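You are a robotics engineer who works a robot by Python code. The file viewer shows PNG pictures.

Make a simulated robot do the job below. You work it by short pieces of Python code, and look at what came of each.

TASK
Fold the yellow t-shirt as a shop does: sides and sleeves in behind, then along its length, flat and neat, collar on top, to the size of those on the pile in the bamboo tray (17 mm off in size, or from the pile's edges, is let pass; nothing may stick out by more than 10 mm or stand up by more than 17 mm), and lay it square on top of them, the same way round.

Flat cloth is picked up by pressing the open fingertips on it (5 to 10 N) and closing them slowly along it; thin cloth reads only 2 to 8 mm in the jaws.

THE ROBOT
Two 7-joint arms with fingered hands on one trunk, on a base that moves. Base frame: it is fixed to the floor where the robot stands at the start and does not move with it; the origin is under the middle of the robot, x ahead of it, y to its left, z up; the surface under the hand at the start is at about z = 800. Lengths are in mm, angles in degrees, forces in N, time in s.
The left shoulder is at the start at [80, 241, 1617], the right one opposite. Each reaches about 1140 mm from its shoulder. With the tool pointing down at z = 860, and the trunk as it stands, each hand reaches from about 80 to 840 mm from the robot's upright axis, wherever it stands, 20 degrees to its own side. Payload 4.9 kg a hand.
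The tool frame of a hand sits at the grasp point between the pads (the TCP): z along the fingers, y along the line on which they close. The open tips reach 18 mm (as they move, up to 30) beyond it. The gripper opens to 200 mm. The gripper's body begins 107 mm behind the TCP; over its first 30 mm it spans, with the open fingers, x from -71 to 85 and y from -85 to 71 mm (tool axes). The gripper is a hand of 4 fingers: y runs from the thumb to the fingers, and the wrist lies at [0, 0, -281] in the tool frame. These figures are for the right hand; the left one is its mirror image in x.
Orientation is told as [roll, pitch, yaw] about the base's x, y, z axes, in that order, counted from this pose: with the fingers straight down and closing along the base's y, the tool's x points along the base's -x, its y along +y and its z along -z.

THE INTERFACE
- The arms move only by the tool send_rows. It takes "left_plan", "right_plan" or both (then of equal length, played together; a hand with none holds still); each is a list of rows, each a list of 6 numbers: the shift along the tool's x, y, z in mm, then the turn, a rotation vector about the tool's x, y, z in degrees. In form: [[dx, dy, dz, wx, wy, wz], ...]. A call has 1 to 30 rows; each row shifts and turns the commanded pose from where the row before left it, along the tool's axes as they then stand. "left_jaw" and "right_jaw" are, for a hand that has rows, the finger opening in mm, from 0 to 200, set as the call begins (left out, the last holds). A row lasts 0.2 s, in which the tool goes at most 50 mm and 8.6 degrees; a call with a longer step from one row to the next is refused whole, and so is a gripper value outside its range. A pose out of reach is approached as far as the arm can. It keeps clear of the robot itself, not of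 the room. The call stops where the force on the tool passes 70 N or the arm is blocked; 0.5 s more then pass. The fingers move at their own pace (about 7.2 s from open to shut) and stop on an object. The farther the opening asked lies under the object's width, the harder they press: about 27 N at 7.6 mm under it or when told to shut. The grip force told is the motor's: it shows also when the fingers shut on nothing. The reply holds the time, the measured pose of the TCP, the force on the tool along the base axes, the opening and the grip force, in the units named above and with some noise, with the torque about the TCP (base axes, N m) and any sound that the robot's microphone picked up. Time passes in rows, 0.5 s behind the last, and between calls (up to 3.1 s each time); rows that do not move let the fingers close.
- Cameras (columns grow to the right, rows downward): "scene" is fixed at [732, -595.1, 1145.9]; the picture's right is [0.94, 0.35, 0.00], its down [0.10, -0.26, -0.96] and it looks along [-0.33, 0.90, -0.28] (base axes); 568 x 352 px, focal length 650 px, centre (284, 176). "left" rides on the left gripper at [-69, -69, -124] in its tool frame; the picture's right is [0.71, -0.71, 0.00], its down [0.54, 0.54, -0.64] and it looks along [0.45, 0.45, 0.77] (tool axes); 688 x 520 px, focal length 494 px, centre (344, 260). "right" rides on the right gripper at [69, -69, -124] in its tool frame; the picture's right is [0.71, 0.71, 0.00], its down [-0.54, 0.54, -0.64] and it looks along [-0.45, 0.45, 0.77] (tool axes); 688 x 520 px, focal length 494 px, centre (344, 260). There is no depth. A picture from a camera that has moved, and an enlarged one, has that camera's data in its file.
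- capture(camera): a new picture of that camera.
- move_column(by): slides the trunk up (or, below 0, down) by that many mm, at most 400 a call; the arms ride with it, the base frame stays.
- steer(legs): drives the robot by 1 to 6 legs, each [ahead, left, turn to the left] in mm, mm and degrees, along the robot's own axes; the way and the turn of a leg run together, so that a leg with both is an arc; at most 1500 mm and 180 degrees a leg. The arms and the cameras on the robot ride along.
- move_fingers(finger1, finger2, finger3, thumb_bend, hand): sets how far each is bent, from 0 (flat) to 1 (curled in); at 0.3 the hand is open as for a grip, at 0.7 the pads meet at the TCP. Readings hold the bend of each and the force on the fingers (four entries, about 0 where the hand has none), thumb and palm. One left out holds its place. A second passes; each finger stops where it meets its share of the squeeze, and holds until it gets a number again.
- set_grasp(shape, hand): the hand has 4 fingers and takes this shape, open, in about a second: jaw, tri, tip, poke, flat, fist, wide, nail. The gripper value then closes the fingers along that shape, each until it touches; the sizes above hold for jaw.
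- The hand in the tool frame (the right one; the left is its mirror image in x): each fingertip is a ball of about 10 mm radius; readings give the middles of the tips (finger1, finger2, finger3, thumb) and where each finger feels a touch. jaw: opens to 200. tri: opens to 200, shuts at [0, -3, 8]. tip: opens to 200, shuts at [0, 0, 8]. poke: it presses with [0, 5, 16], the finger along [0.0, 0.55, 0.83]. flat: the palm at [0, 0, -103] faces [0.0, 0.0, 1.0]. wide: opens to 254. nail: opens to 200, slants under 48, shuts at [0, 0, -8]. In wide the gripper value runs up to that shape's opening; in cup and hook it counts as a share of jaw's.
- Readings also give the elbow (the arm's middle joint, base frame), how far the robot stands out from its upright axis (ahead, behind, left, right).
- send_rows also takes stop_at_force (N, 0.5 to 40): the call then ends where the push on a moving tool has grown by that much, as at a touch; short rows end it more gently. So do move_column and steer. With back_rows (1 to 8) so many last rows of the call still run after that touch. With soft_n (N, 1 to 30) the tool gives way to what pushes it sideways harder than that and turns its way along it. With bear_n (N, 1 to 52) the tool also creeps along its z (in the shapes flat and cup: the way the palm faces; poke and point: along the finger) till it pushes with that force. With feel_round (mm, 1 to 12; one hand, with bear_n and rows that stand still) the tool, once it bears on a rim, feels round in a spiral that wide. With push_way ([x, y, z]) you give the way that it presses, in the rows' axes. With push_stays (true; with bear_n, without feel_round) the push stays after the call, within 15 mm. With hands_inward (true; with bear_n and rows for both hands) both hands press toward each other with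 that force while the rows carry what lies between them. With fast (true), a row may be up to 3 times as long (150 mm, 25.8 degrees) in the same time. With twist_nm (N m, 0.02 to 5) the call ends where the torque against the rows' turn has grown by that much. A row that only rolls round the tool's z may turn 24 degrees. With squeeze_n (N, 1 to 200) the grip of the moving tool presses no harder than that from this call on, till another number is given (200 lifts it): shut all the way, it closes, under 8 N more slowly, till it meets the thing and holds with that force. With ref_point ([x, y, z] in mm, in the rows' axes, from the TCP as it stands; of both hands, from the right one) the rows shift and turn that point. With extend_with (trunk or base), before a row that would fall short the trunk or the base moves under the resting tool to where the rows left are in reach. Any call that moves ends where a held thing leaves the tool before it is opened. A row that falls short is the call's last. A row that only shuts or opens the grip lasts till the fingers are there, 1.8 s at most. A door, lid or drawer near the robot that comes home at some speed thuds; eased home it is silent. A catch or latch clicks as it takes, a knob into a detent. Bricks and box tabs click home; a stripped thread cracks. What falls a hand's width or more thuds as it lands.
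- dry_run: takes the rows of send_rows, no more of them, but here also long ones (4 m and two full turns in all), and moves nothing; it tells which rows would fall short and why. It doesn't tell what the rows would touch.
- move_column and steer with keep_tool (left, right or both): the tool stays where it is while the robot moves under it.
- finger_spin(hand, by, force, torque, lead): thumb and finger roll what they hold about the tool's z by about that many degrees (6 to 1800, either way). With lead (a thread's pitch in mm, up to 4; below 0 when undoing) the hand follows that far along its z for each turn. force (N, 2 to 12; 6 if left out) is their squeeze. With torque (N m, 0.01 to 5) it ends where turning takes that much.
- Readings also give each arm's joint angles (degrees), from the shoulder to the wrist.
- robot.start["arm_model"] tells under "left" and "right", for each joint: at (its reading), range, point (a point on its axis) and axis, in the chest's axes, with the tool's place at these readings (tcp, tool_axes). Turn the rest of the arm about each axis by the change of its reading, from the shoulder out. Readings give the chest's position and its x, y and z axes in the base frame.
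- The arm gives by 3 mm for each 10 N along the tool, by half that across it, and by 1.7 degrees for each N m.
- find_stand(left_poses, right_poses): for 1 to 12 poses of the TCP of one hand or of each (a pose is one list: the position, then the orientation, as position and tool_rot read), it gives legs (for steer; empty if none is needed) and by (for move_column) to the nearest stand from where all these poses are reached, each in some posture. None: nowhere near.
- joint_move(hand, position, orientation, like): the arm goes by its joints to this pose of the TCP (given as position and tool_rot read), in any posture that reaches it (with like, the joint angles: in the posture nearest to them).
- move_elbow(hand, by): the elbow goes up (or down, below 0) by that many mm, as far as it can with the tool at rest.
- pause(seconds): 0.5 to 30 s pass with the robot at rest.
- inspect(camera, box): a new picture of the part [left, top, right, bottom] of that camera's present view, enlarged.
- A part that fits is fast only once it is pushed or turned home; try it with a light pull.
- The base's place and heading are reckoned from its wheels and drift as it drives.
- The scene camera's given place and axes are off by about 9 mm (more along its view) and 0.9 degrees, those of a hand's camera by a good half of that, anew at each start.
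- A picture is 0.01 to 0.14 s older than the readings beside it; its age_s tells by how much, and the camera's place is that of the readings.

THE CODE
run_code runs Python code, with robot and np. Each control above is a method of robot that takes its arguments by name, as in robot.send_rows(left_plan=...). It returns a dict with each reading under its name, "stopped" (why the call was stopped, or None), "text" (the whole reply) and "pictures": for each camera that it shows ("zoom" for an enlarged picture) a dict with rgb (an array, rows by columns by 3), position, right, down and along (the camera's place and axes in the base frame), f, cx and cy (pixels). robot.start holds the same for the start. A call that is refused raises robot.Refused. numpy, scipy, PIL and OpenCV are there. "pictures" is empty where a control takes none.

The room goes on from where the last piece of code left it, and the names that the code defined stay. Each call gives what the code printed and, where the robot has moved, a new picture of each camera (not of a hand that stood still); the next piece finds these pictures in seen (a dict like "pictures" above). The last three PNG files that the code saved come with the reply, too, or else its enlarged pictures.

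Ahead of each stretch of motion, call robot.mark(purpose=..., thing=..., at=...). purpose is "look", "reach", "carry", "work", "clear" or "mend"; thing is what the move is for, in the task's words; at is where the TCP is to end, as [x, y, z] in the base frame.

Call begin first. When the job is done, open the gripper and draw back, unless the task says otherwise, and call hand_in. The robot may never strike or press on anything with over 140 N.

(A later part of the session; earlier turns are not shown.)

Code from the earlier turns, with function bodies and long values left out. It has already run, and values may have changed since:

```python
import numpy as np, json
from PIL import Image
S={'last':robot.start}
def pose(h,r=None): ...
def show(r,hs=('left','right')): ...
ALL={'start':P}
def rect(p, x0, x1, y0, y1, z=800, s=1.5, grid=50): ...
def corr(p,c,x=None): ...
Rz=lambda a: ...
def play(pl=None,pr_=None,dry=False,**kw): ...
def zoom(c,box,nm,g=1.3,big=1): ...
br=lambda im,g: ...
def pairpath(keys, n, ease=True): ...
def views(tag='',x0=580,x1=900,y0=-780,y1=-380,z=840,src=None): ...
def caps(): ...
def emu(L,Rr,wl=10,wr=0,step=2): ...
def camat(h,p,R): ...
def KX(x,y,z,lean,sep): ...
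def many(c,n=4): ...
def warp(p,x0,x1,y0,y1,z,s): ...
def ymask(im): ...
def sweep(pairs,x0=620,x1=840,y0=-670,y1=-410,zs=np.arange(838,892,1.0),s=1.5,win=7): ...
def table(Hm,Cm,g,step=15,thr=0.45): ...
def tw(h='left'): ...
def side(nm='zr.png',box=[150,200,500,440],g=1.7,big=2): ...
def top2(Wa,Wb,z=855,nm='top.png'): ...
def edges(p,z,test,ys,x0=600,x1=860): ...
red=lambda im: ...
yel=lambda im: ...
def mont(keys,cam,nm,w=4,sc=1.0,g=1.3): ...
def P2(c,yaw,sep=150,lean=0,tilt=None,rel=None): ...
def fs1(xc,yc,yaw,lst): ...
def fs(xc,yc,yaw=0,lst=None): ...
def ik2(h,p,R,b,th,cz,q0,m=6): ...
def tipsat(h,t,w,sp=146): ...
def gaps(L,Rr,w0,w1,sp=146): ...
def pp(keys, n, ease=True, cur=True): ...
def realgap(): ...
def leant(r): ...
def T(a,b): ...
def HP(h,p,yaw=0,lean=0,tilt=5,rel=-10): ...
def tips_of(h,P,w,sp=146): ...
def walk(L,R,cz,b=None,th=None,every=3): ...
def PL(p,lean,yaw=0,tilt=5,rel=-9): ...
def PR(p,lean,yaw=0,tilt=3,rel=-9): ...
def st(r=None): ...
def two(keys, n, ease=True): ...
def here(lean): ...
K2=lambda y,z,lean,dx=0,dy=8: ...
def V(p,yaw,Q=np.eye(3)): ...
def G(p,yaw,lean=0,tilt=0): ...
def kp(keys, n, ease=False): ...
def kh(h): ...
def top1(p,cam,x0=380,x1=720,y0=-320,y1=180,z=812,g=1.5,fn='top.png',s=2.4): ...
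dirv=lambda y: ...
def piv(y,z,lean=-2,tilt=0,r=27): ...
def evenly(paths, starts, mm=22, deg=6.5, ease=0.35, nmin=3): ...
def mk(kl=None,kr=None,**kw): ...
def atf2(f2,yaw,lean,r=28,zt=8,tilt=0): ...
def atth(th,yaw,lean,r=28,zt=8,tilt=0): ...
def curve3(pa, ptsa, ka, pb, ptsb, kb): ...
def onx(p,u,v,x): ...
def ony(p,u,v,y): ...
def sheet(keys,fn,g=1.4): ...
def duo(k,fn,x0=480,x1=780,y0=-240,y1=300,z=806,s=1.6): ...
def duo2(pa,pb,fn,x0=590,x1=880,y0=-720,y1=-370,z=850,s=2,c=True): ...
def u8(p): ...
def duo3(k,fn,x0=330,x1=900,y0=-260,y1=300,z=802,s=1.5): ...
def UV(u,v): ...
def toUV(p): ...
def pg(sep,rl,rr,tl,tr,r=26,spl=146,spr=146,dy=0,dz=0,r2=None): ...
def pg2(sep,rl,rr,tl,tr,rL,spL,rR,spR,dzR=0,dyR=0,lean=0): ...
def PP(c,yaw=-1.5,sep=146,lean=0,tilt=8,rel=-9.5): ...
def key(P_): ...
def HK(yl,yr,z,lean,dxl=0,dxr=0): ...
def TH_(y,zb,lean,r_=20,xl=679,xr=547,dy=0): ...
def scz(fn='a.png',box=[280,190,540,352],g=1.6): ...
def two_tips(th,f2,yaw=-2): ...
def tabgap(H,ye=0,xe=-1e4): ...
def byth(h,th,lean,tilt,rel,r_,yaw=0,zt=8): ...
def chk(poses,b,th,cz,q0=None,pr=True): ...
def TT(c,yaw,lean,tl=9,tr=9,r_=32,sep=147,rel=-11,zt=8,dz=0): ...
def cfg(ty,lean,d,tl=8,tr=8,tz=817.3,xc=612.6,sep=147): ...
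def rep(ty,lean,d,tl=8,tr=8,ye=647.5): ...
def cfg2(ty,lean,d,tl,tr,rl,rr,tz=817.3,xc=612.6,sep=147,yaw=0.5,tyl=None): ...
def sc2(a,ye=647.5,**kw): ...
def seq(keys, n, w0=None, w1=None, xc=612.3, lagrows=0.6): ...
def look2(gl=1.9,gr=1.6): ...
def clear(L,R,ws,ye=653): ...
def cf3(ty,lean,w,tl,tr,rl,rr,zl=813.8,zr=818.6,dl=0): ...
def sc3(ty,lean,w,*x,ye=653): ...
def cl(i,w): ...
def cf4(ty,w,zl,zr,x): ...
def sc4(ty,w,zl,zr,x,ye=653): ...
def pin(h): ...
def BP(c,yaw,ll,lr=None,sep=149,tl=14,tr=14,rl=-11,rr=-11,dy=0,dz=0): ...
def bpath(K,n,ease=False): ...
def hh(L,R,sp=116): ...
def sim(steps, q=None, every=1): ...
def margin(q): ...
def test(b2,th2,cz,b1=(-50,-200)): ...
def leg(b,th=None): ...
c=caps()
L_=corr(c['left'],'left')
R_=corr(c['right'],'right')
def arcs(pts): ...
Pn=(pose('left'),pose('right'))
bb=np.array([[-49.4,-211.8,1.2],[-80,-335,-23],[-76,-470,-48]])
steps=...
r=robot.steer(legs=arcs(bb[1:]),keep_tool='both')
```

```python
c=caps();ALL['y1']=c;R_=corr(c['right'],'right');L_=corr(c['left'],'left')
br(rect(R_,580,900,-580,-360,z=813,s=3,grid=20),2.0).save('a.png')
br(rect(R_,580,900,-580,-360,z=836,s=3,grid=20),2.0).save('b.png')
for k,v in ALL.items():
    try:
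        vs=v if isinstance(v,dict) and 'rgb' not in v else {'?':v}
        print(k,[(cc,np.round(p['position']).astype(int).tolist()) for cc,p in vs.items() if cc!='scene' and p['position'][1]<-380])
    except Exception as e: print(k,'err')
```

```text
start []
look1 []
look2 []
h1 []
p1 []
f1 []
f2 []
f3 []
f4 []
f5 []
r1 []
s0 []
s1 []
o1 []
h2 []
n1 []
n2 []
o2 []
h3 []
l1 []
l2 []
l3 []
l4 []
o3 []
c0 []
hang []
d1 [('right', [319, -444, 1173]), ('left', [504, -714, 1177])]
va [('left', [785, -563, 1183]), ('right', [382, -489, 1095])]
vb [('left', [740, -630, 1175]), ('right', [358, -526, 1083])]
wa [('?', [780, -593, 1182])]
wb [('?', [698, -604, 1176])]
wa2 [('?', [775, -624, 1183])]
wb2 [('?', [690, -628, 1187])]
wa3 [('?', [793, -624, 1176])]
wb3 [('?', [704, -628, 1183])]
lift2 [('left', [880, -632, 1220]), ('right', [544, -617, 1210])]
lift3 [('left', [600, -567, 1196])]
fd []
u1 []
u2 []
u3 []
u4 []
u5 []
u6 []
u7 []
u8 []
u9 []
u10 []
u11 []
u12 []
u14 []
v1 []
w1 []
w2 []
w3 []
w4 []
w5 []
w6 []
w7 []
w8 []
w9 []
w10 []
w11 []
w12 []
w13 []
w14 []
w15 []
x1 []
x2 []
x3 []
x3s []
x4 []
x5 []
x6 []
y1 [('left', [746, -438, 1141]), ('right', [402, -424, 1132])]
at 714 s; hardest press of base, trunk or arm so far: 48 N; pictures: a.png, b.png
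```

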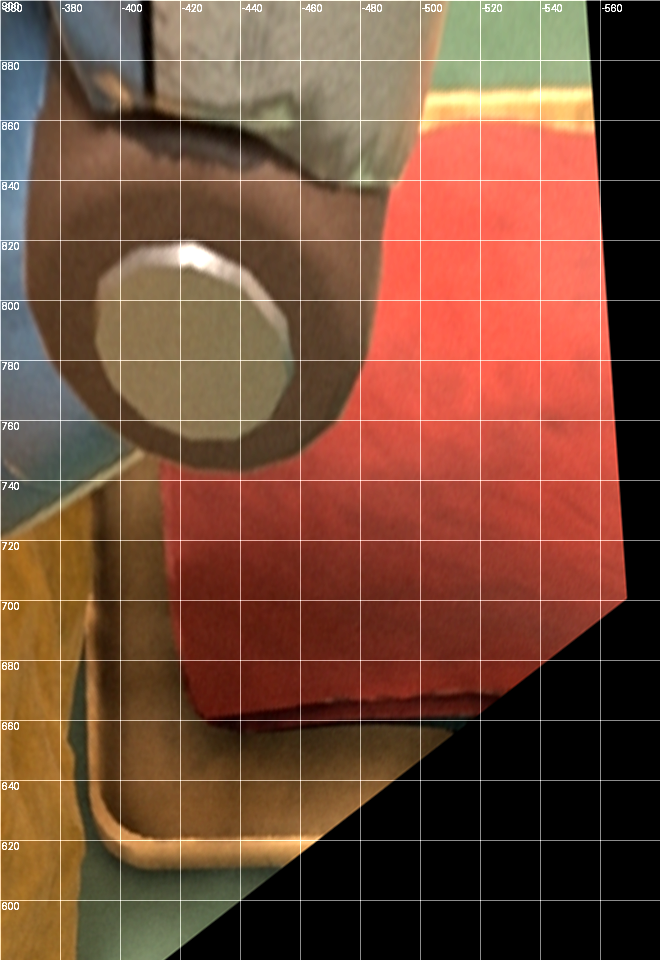

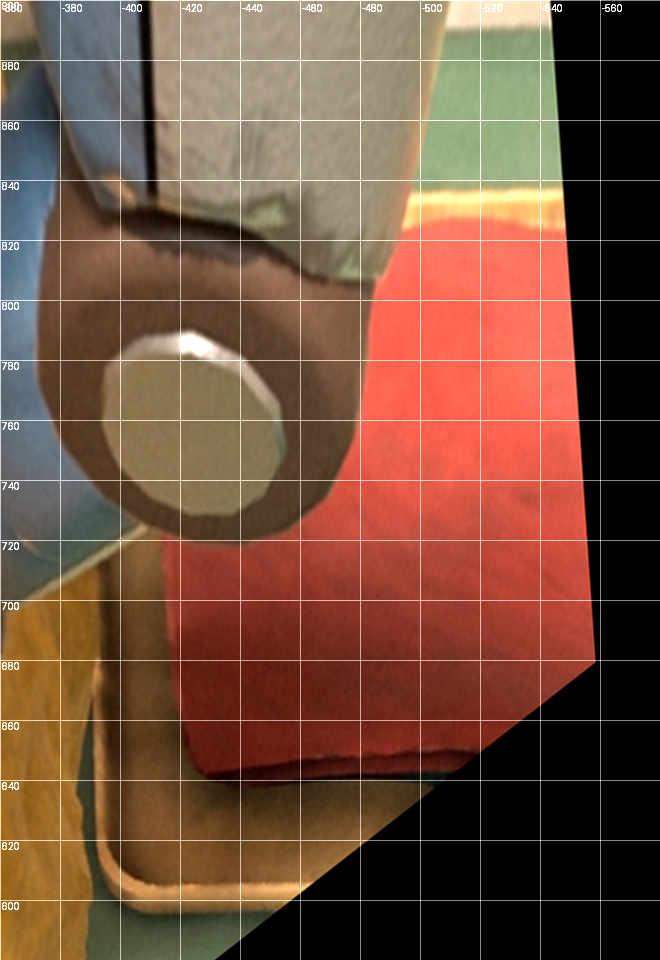

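```python
cc=(pin('left')+pin('right'))/2;print(cc)
K=[[*cc,2,0,0,149.4],[670,-385,1037,2,6,6,149.4],[728,-404,1036,1.8,12,12,149.4]]
L6,R6=bpath(K,12,True);hh(L6,R6);walk(L6,R6,1283)
robot.mark(purpose='carry',thing='yellow t-shirt',at=[805,-398,1040])
r=play(L6,R6);print(pin('left'),pin('right'),leant(r),r['left_elbow'])
c=look2(2.2,2.0);ALL['y2']=c
```

```text
[ 584.05 -365.45 1029.9 ]
hh [9, 9, 9, 9, 9, 9, 9, 9, 9, 9, 9, 9]
0 l e0 elb[470, -49, 1225] q[99, 82, -80, 107, 97, -109, 139] r e0 elb[250, -729, 1325] q[-38, 96, -95, 77, 84, -81, -13] 124
3 l e0 elb[490, -69, 1227] q[95, 82, -79, 99, 97, -108, 134] r e0 elb[252, -698, 1325] q[-42, 96, -96, 66, 84, -83, -21] 118
6 l e0 elb[509, -92, 1228] q[91, 82, -78, 90, 97, -107, 128] r e0 elb[250, -653, 1320] q[-47, 95, -97, 52, 83, -84, -29] 110
9 l e0 elb[523, -111, 1227] q[88, 81, -77, 83, 97, -105, 124] r e0 elb[244, -604, 1312] q[-54, 94, -99, 37, 83, -85, -38] 99
11 l e0 elb[528, -118, 1226] q[87, 81, -76, 80, 97, -105, 122] r e0 elb[238, -577, 1307] q[-57, 94, -99, 30, 82, -85, -42] 93
t 718.0 stopped None
left pos [802.4, -398.3, 1040.3] rot [-14.7, 10.9, -12.1] F [-0.1, -0.8, 0.3] w 10.5 gf 8.1 ff [0.1, 0.1, 0.0, 0.1, 0.0, 0.0] 
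   tips [[-114.3, -1.1, 5.9], [-0.1, 6.8, 5.5], [115.2, -0.2, 6.3], [-0.1, -15.0, 7.6]] q [88.7, 86.1, -81.5, 82.7, 103.1, -99.6, 122.8]
right pos [651.7, -405.3, 1038.9] rot [-9.4, -15.9, -6.5] F [-0.9, 1.5, 0.2] w 21.8 gf 18.0 ff [0.1, 0.0, 0.0, 0.0, 0.1, 0.0] 
   tips [[116.2, -0.4, 6.3], [0.7, 10.0, 2.5], [-115.3, 0.7, 5.8], [-0.6, -13.7, 4.2]] q [-53.8, 94.6, -98.7, 37.2, 81.3, -85.3, -38.0]
[ 800.4 -403.8 1036.9] [ 651.8 -408.7 1036.5] [] [523.0, -105.0, 1259.0]
at 718 s; hardest press of base, trunk or arm so far: 48 N; pictures: scene, right, left, a.png, b.png
```

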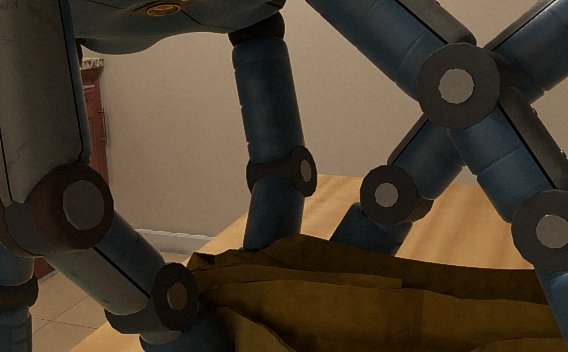

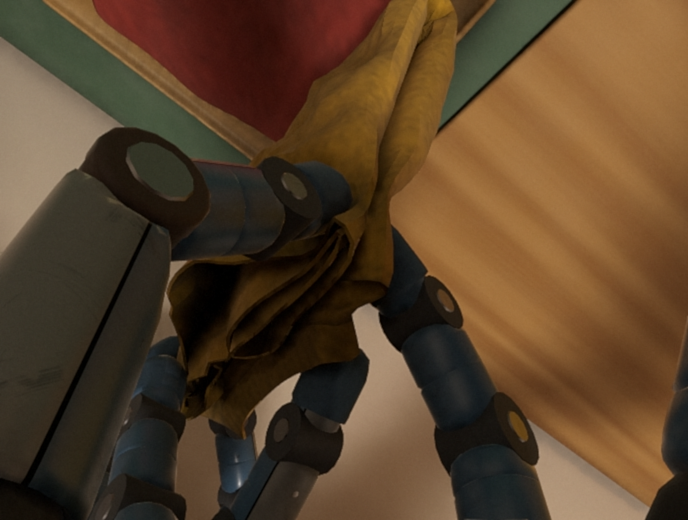

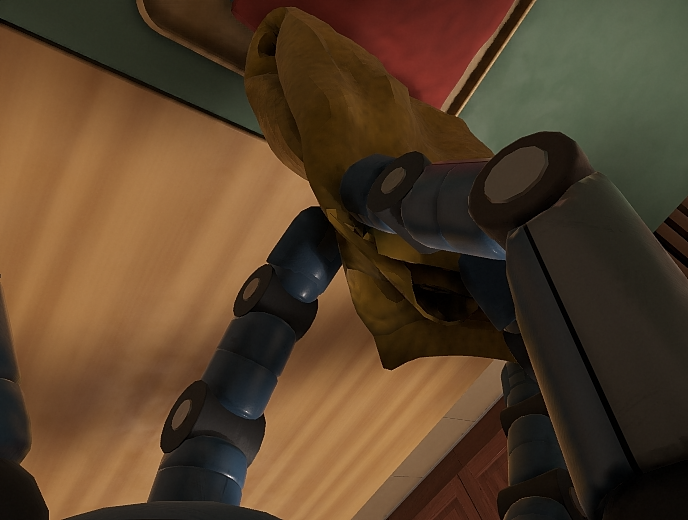

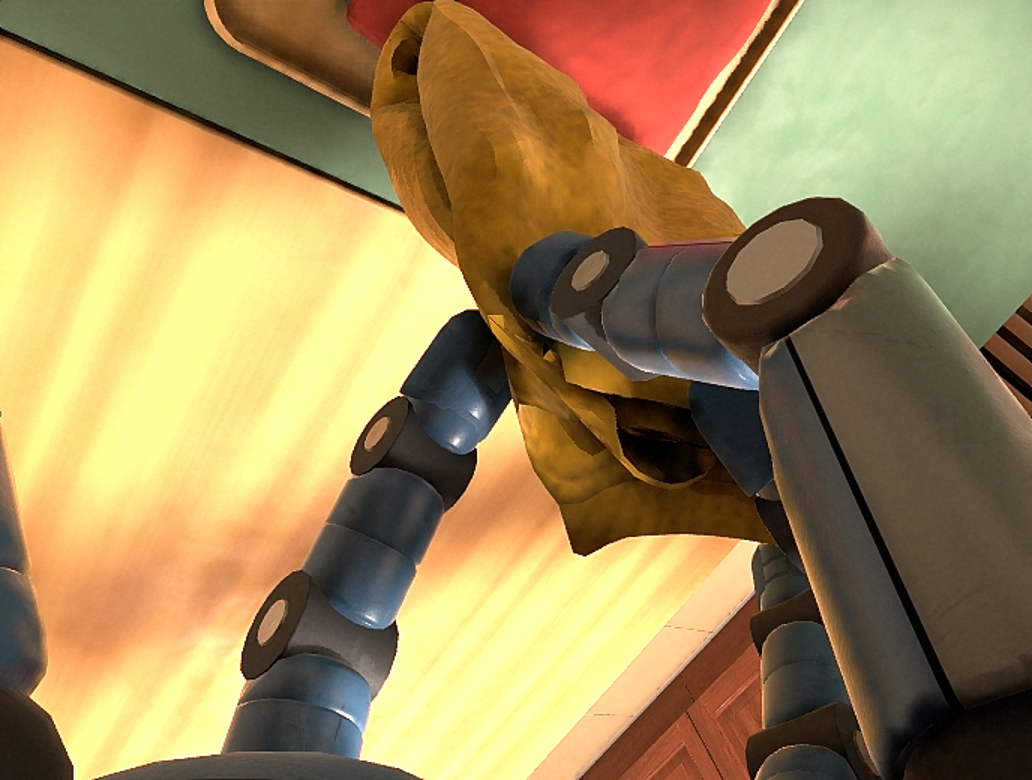

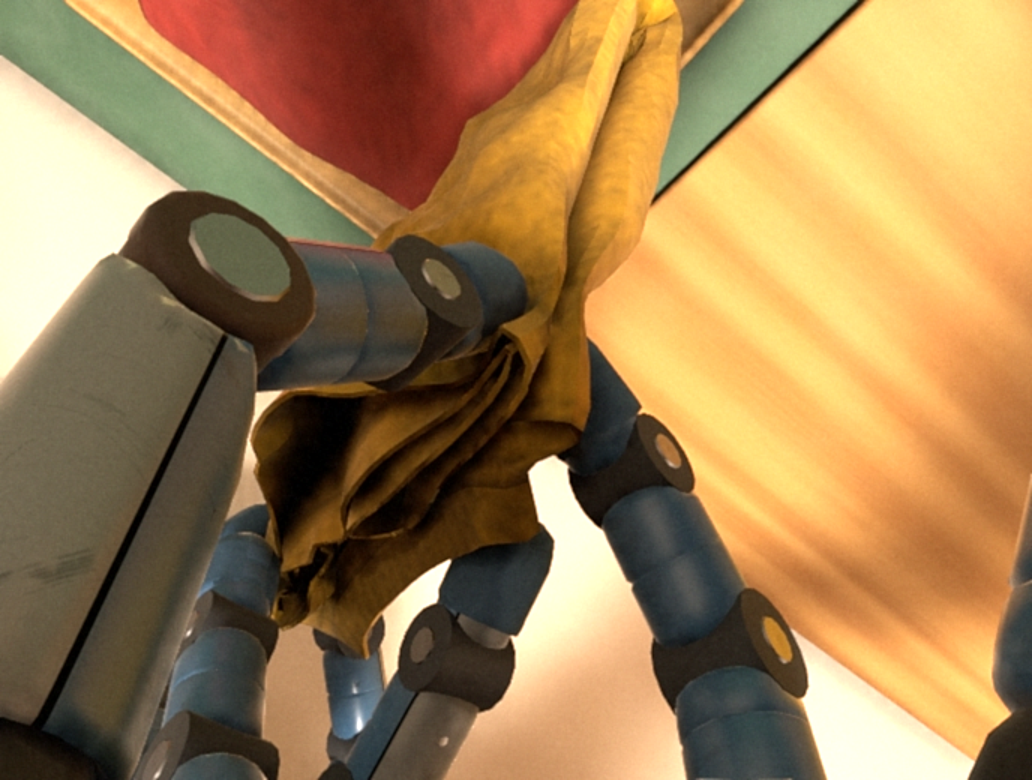

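```python
c=ALL['y2'];L_=corr(c['left'],'left');R_=corr(c['right'],'right');R1=corr(ALL['y1']['right'],'right')
print(L_['position'],R_['position'],R1['position'])
def tripl(z,fn,x0=580,x1=900,y0=-620,y1=-350,s=2):
    ims=[br(rect(p,x0,x1,y0,y1,z=z,s=s,grid=20),2.1) for p in (L_,R_,R1)]
    im=Image.new('RGB',(sum(i.width for i in ims),ims[0].height));x=0
    for i in ims: im.paste(i,(x,0));x+=i.width
    im.save(fn)
tripl(818,'a.png');tripl(835,'b.png')
p=corr(ALL['lift2']['left'],'left');p2=corr(ALL['lift2']['right'],'right');p3=corr(ALL['lift3']['left'],'left')
ims=[br(rect(q_,580,900,-690,-370,z=818,s=1.7,grid=20),2.0) for q_ in (p,p2,p3)]
im=Image.new('RGB',(sum(i.width for i in ims),ims[0].height));x=0
for i in ims: im.paste(i,(x,0));x+=i.width
im.save('c.png')
```

```text
[ 885.81967598 -452.67260403 1162.5574044 ] [ 546.63608763 -438.88496369 1147.74295819] [ 404.73905113 -422.88920843 1133.12235525]
at 718 s; hardest press of base, trunk or arm so far: 48 N; pictures: a.png, b.png, c.png
```

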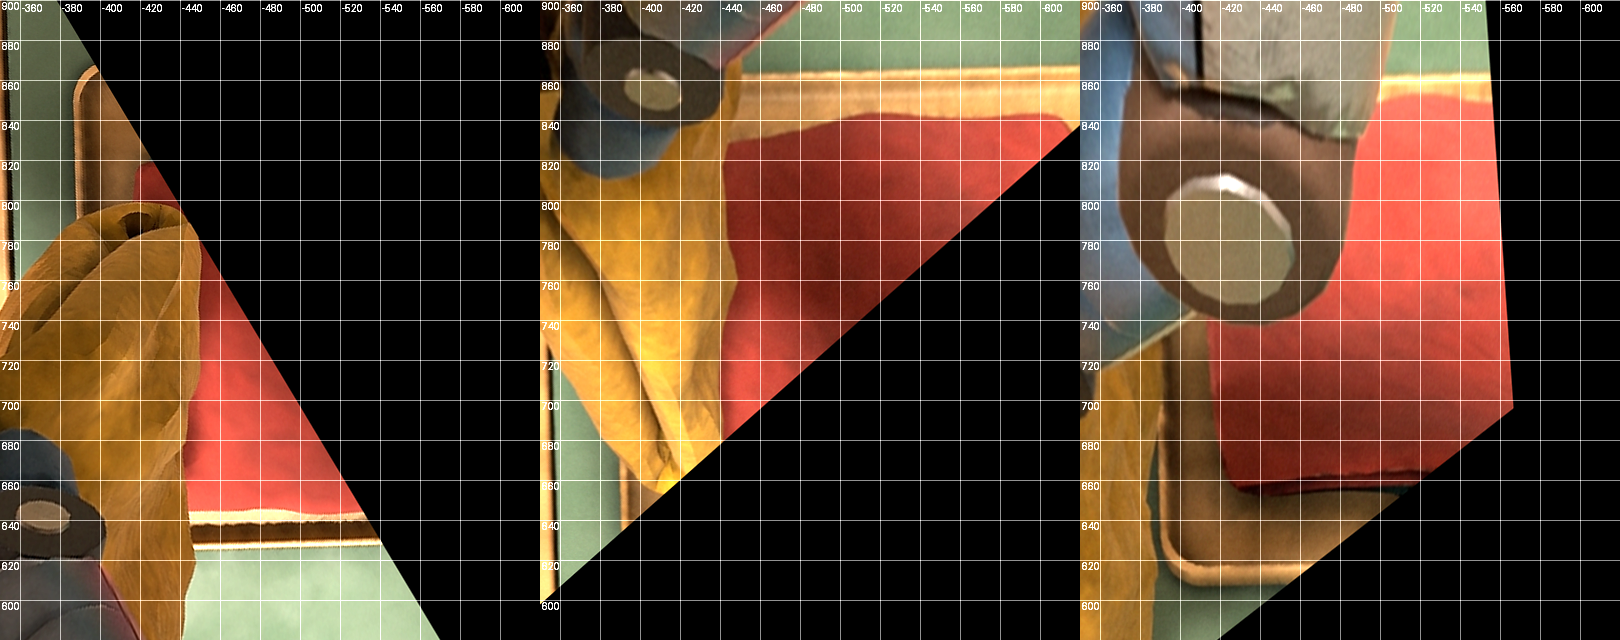

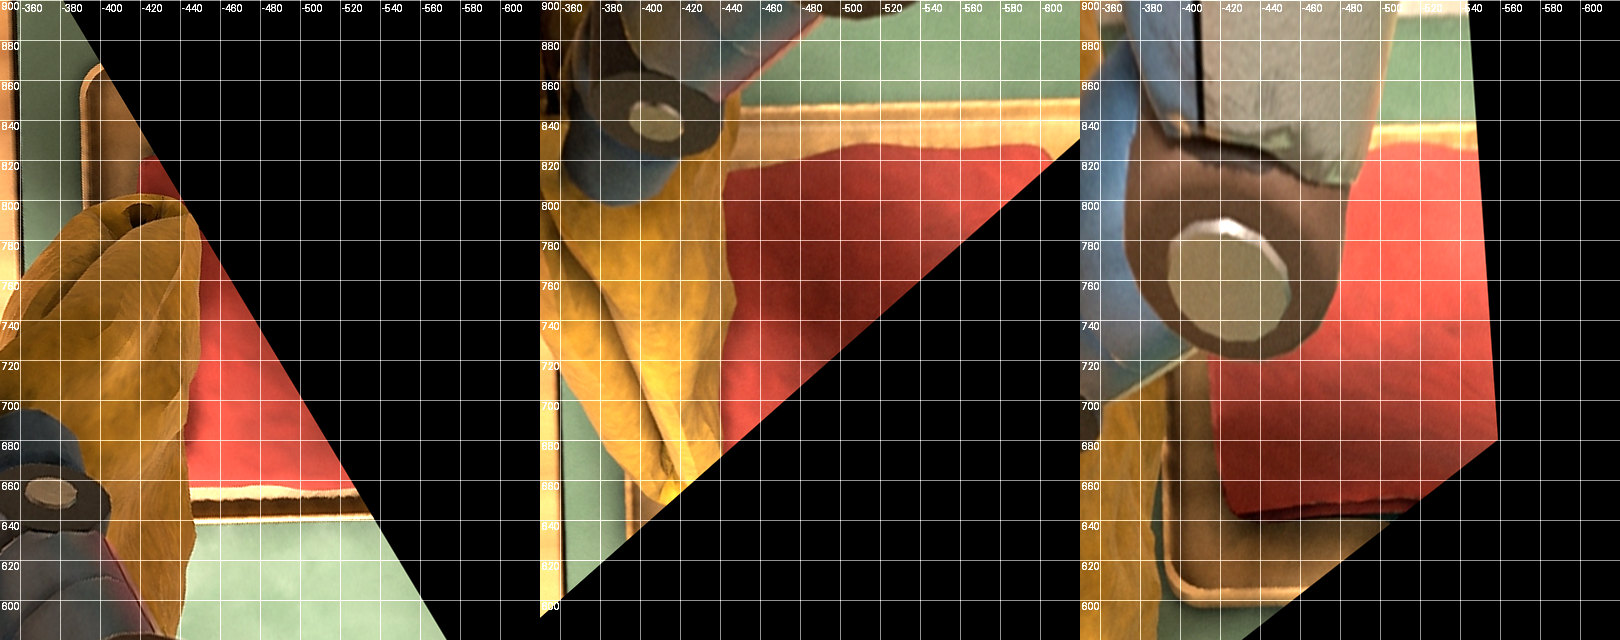

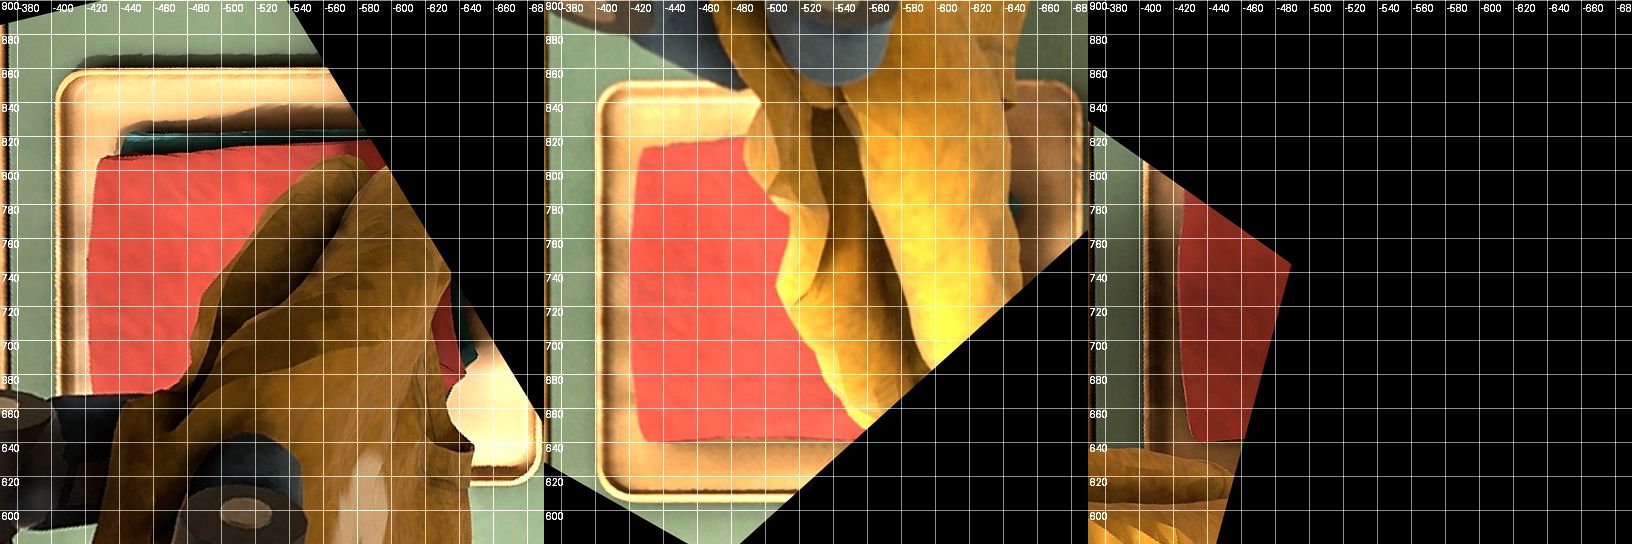

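```python
cc=(pin('left')+pin('right'))/2;y0=-405
K=[[*cc,1.9,12,12,149],[738,-405,1019,2.1,3,3,149.3],[739.5,y0-55,991,2.2,-6,-6,149.3],[741,y0-97,965,2.2,-13,-13,149.3],[742,y0-123,932,2.2,-19,-19,149.3],[743,y0-145,899,2.2,-24,-24,149.3]]
L7,R7=bpath(K,22,True);hh(L7,R7);play(L7,R7,dry=True)
K2=[K[-1],[743.5,-580,864,2.2,-28,-28,149.3],[744,-640,864,2.2,-20,-20,149.3],[744,-680,900,2.2,-20,-20,149.3]];L8,R8=bpath(K2,9)
walk(L7+L8,R7+R8,1283)
```

```text
hh [9, 9, 9, 9, 9, 9, 9, 9, 9, 9, 9, 9, 9, 9, 9, 9, 9, 9, 9, 9, 9, 9]
every row is in reach
left fingertips at the last pose, as now bent (base frame): [[928.0, -547.0, 865.0], [820.0, -536.0, 903.0], [708.0, -537.0, 933.0], [816.0, -555.0, 893.0]]
right fingertips at the last pose, as now bent (base frame): [[558.0, -522.0, 881.0], [670.0, -541.0, 905.0], [780.0, -575.0, 913.0], [667.0, -561.0, 892.0]]
0 l e0 elb[529, -114, 1259] q[87, 86, -82, 80, 102, -100, 122] r e0 elb[240, -588, 1307] q[-56, 94, -98, 32, 82, -84, -42] 95
3 l e0 elb[540, -130, 1268] q[85, 87, -85, 78, 100, -101, 123] r e0 elb[244, -605, 1301] q[-54, 93, -96, 33, 84, -81, -42] 98
6 l e0 elb[556, -158, 1273] q[81, 88, -88, 77, 98, -102, 126] r e0 elb[252, -656, 1291] q[-47, 91, -93, 40, 85, -77, -40] 109
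9 l e0 elb[582, -215, 1271] q[73, 89, -91, 74, 95, -103, 131] r e0 elb[251, -736, 1271] q[-37, 88, -91, 50, 87, -73, -41] 127
12 l e0 elb[596, -265, 1266] q[66, 88, -94, 69, 93, -105, 134] r e0 elb[244, -781, 1249] q[-31, 85, -89, 53, 89, -69, -44] 129
15 l e0 elb[603, -306, 1255] q[61, 87, -97, 65, 91, -105, 135] r e0 elb[235, -805, 1224] q[-28, 82, -87, 53, 91, -66, -48] 129
18 l e0 elb[606, -340, 1244] q[56, 86, -99, 60, 90, -106, 135] r e0 elb[228, -819, 1203] q[-26, 79, -86, 52, 92, -64, -51] 129
21 l e0 elb[606, -363, 1235] q[53, 85, -100, 57, 89, -106, 135] r e0 elb[224, -825, 1190] q[-25, 77, -85, 51, 93, -63, -54] 129
24 l e0 elb[599, -425, 1212] q[45, 82, -103, 46, 87, -106, 134] r e0 elb[213, -835, 1163] q[-23, 73, -83, 48, 96, -62, -62] 126
27 l e0 elb[596, -447, 1212] q[43, 81, -99, 43, 89, -102, 133] r e0 elb[211, -854, 1179] q[-21, 76, -86, 49, 92, -64, -61] 133
30 l e0 elb[589, -490, 1229] q[37, 83, -98, 37, 90, -105, 132] r e0 elb[205, -879, 1197] q[-17, 78, -85, 50, 94, -67, -63] 124
at 718 s; hardest press of base, trunk or arm so far: 48 N; pictures: scene
```

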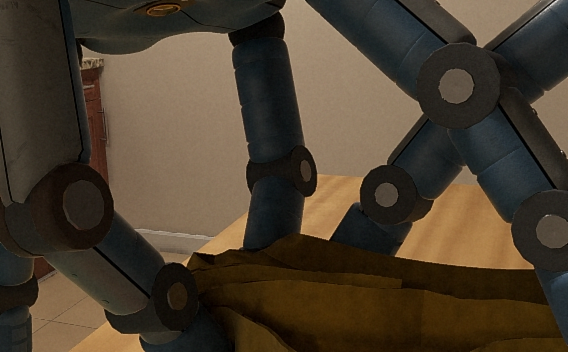

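```python
robot.mark(purpose='carry',thing='yellow t-shirt',at=[818,-585,866])
r=play(L7[:16],R7[:16]);print(pin('left'),pin('right'),leant(r),r['left_elbow'])
c=look2(2.2,2.0);ALL['y3']=c
def duo3(c,z,fn='c.png',x0=600,x1=890,y0=-680,y1=-360,s=2.4,g=2.1):
    ims=[br(rect(corr(c[h],h),x0,x1,y0,y1,z=z,s=s,grid=20),g) for h in ('left','right')]
    im=Image.new('RGB',(sum(i.width for i in ims),ims[0].height));x=0
    for i in ims: im.paste(i,(x,0));x+=i.width
    im.save(fn);print([corr(c[h],h)['position'].round() for h in ('left','right')])
duo3(c,845)
```

```text
t 722.8 stopped None
left pos [818.8, -518.2, 941.9] rot [15.9, 16.8, -4.1] F [-1.3, -0.3, 1.3] w 10.3 gf 7.9 ff [0.0, 0.0, 0.0, 0.0, 0.0, 0.1] 
   tips [[-114.3, -1.1, 5.9], [-0.1, 6.8, 5.5], [115.2, -0.2, 6.3], [-0.1, -15.0, 7.6]] q [61.8, 86.9, -96.3, 67.0, 91.0, -105.6, 136.5]
right pos [667.0, -525.5, 939.9] rot [20.6, -9.3, -12.8] F [-2.6, 0.6, 2.8] w 21.6 gf 18.2 ff [0.0, 0.1, 0.1, 0.0, 0.0, 0.0] 
   tips [[116.2, -0.4, 6.3], [0.7, 10.0, 2.5], [-115.3, 0.7, 5.8], [0.4, -12.9, 4.3]] q [-26.7, 82.0, -87.3, 55.7, 89.5, -66.3, -45.8]
[ 816.7 -521.3  936.2] [ 667.  -527.2  936.1] [] [603.0, -298.0, 1257.0]
[array([ 905., -626., 1019.]), array([ 565., -612., 1019.])]
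at 723 s; hardest press of base, trunk or arm so far: 48 N; pictures: scene, right, left, a.png, b.png, c.png
```

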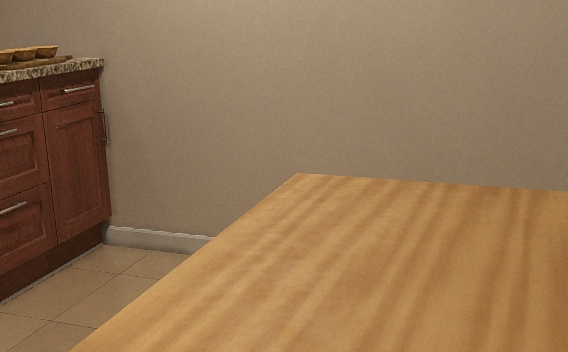

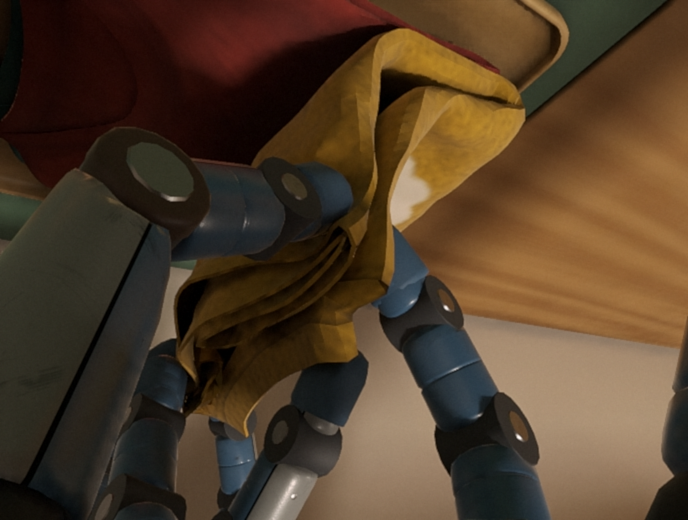

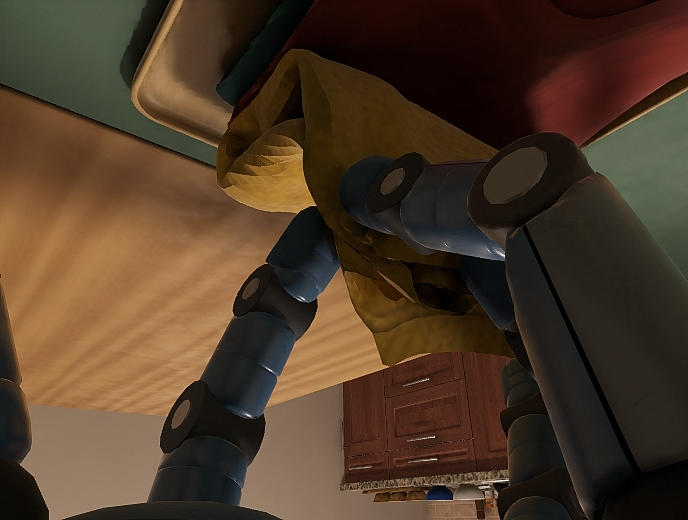

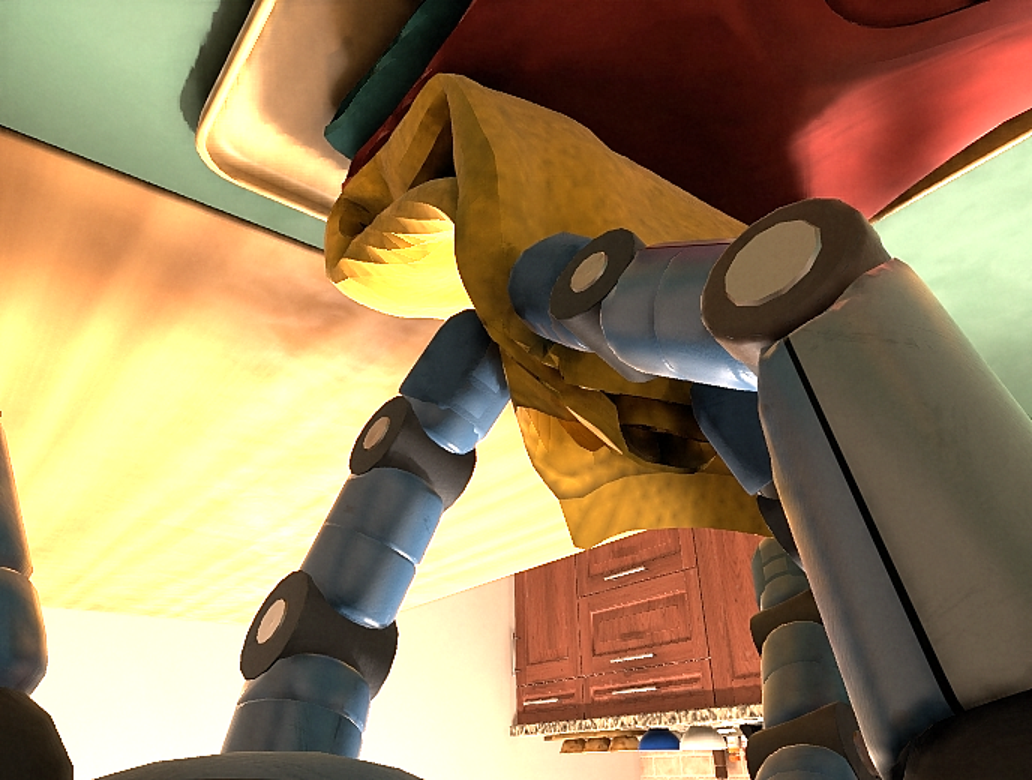

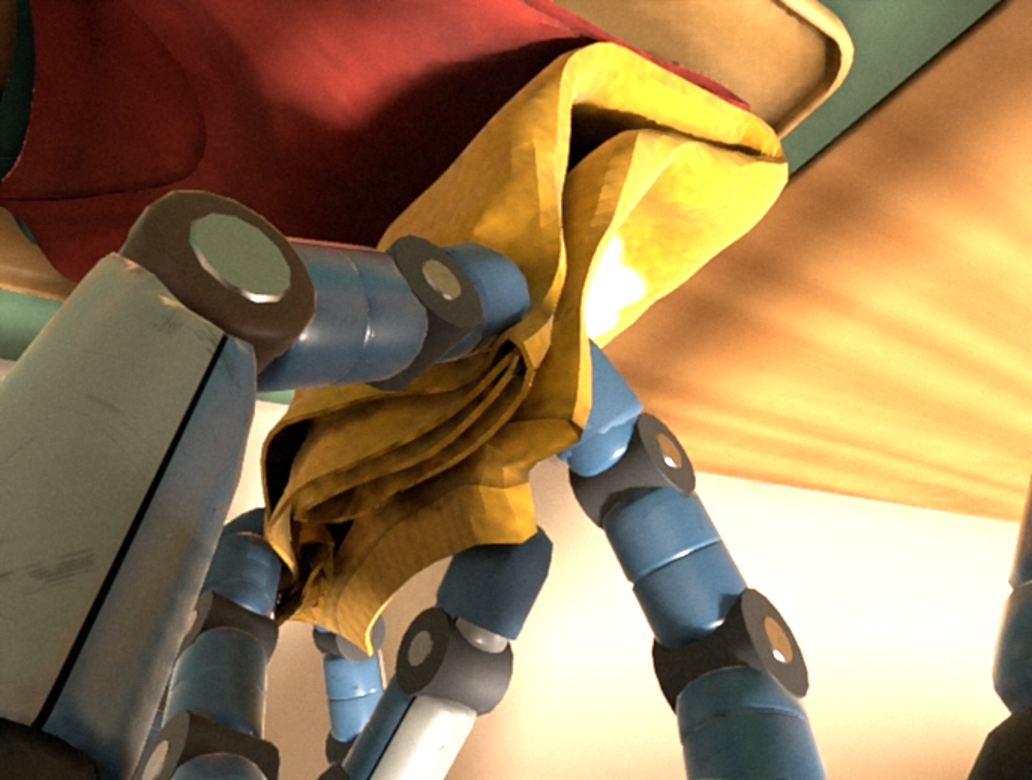

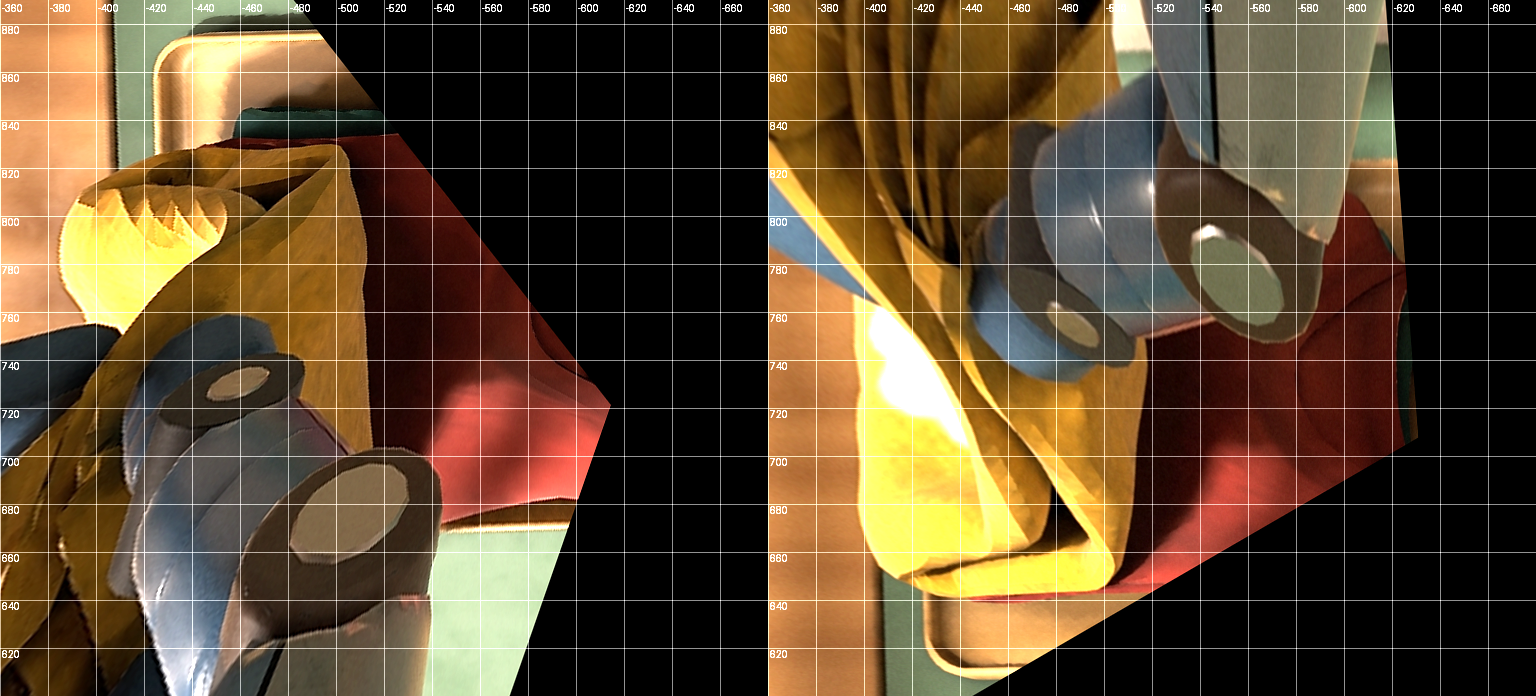

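```python
L_=corr(c['left'],'left');R_=corr(c['right'],'right')
zl=zoom('left',[170,20,370,230],'a.png',g=2.6,big=1.5);zr=zoom('right',[360,0,590,200],'b.png',g=1.8,big=1.5)
for nm,(u,v) in dict(crease=(783,160),front=(788,170),bot=(775,125),bend=(600,43),redc=(748,105),red2=(560,5)).items(): print('R',nm,[onx(R_,u/1.5,v/1.5,x).round(0).tolist() for x in (646,650,654)])
for nm,(u,v) in dict(crease=(337,247),front=(325,262),bot=(335,205),bend=(442,74),redc=(343,188),grn=(325,135)).items(): print('L',nm,[onx(L_,u/1.5,v/1.5,x).round(0).tolist() for x in (816,820,824,830)])
```

```text
R crease [[646.0, -423.0, 851.0], [650.0, -413.0, 842.0], [654.0, -404.0, 834.0]]
R front [[646.0, -422.0, 855.0], [650.0, -413.0, 847.0], [654.0, -403.0, 839.0]]
R bot [[646.0, -418.0, 832.0], [650.0, -408.0, 823.0], [654.0, -399.0, 813.0]]
R bend [[646.0, -500.0, 845.0], [650.0, -495.0, 837.0], [654.0, -489.0, 828.0]]
R redc [[646.0, -431.0, 830.0], [650.0, -422.0, 820.0], [654.0, -414.0, 811.0]]
R red2 [[646.0, -513.0, 838.0], [650.0, -508.0, 829.0], [654.0, -503.0, 820.0]]
L crease [[816.0, -414.0, 845.0], [820.0, -424.0, 853.0], [824.0, -433.0, 861.0], [830.0, -447.0, 872.0]]
L front [[816.0, -404.0, 846.0], [820.0, -414.0, 854.0], [824.0, -424.0, 862.0], [830.0, -439.0, 873.0]]
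L bot [[816.0, -408.0, 821.0], [820.0, -417.0, 829.0], [824.0, -427.0, 838.0], [830.0, -442.0, 852.0]]
L bend [[816.0, -483.0, 818.0], [820.0, -489.0, 827.0], [824.0, -496.0, 836.0], [830.0, -505.0, 849.0]]
L redc [[816.0, -413.0, 816.0], [820.0, -423.0, 825.0], [824.0, -432.0, 834.0], [830.0, -447.0, 848.0]]
L grn [[816.0, -387.0, 766.0], [820.0, -398.0, 777.0], [824.0, -408.0, 789.0], [830.0, -424.0, 806.0]]
at 723 s; hardest press of base, trunk or arm so far: 48 N; pictures: a.png, b.png
```

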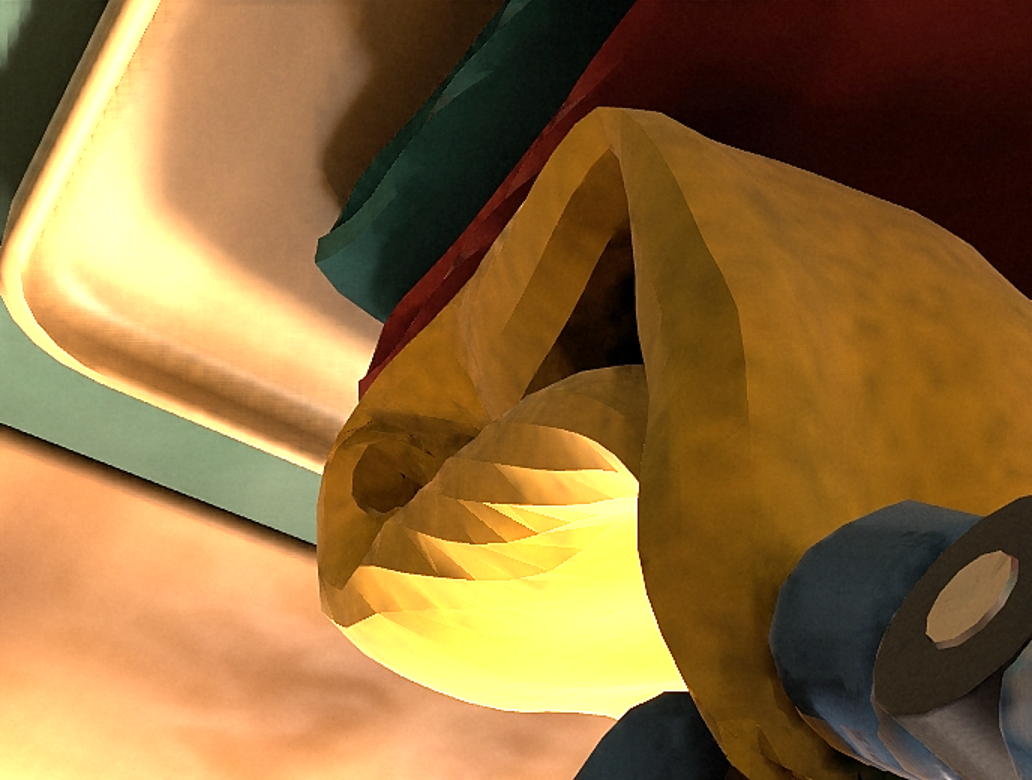

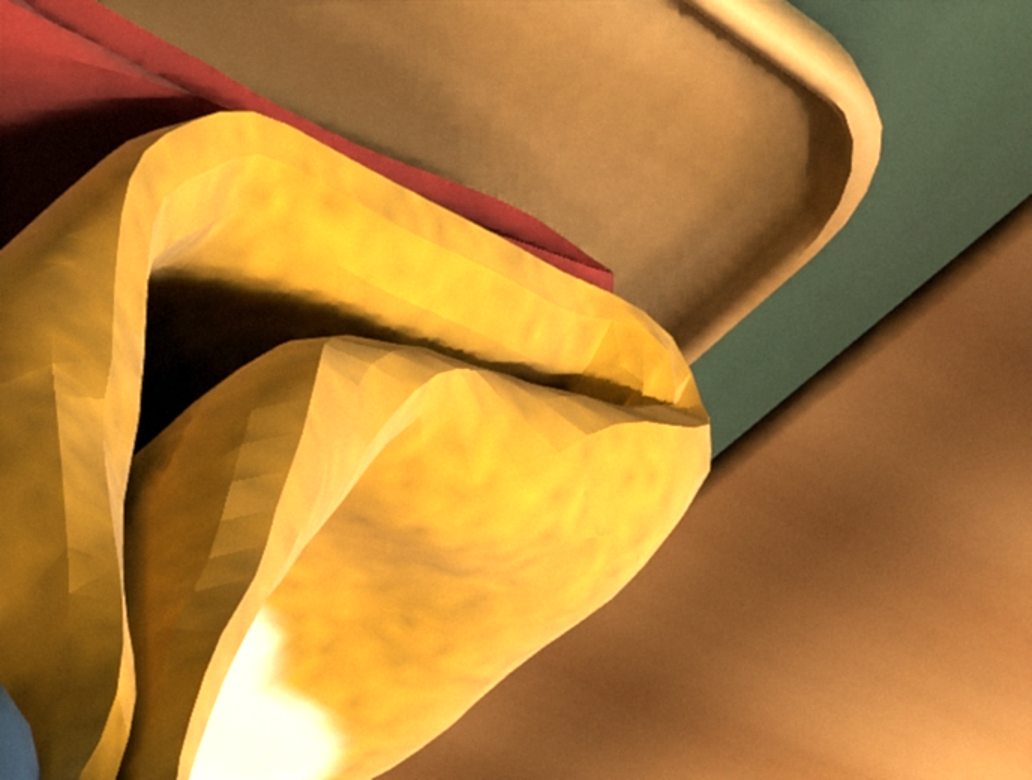

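```python
cc=(pin('left')+pin('right'))/2
K=[[*cc,2.2,-18.3,-18.3,149.6],[743.3,-553,901,2.2,-24,-24,149.6],[745,-576,872,2.2,-28,-28,149.6]]
L8,R8=bpath(K,10,True);hh(L8,R8)
print([tips_of(h,p,2,116) for h,p in (('left',L8[-1]),('right',R8[-1]))])
r=play(L8,R8);print(pin('left'),pin('right'),leant(r),r['left_elbow'])
c=look2(2.4,1.9);ALL['y4']=c;duo3(c,835)
```

```text
hh [9, 9, 9, 9, 9, 9, 9, 9, 9, 9]
[array([[ 710. , -566.6,  908.8],
       [ 821.4, -557.7,  875.9],
       [ 931.3, -571.4,  839.4],
       [ 818.1, -577.4,  866.6]]), array([[ 559.6, -547.4,  858.1],
       [ 673.7, -564.7,  874.7],
       [ 782.9, -603.9,  885.9],
       [ 670.3, -583.5,  863.6]])]
t 725.2 stopped None
left pos [821.7, -571.7, 877.6] rot [26.1, 17.5, -1.4] F [0.1, -0.1, 2.5] w 10.3 gf 8.3 ff [0.0, 0.0, 0.1, 0.0, 0.1, 0.0] 
   tips [[-114.3, -1.1, 5.9], [-0.1, 6.8, 5.5], [115.2, -0.2, 6.3], [-0.1, -15.0, 7.6]] q [47.6, 83.1, -102.1, 50.9, 87.4, -106.7, 135.6]
right pos [671.1, -578.4, 875.6] rot [30.5, -6.9, -14.1] F [-2.5, 2.3, 0.6] w 21.6 gf 17.8 ff [0.0, 0.0, 0.0, 0.0, 0.1, 0.1] 
   tips [[116.2, -0.4, 6.3], [0.7, 10.0, 2.5], [-115.3, 0.7, 5.8], [0.4, -12.9, 4.3]] q [-21.8, 74.1, -82.9, 50.9, 94.9, -61.9, -59.3]
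[ 819.6 -573.7  871.5] [ 671.1 -579.4  871.6] [] [603.0, -408.0, 1221.1]
[array([ 908., -692.,  935.]), array([ 569., -677.,  940.])]
at 726 s; hardest press of base, trunk or arm so far: 48 N; pictures: scene, right, left, a.png, b.png, c.png
```

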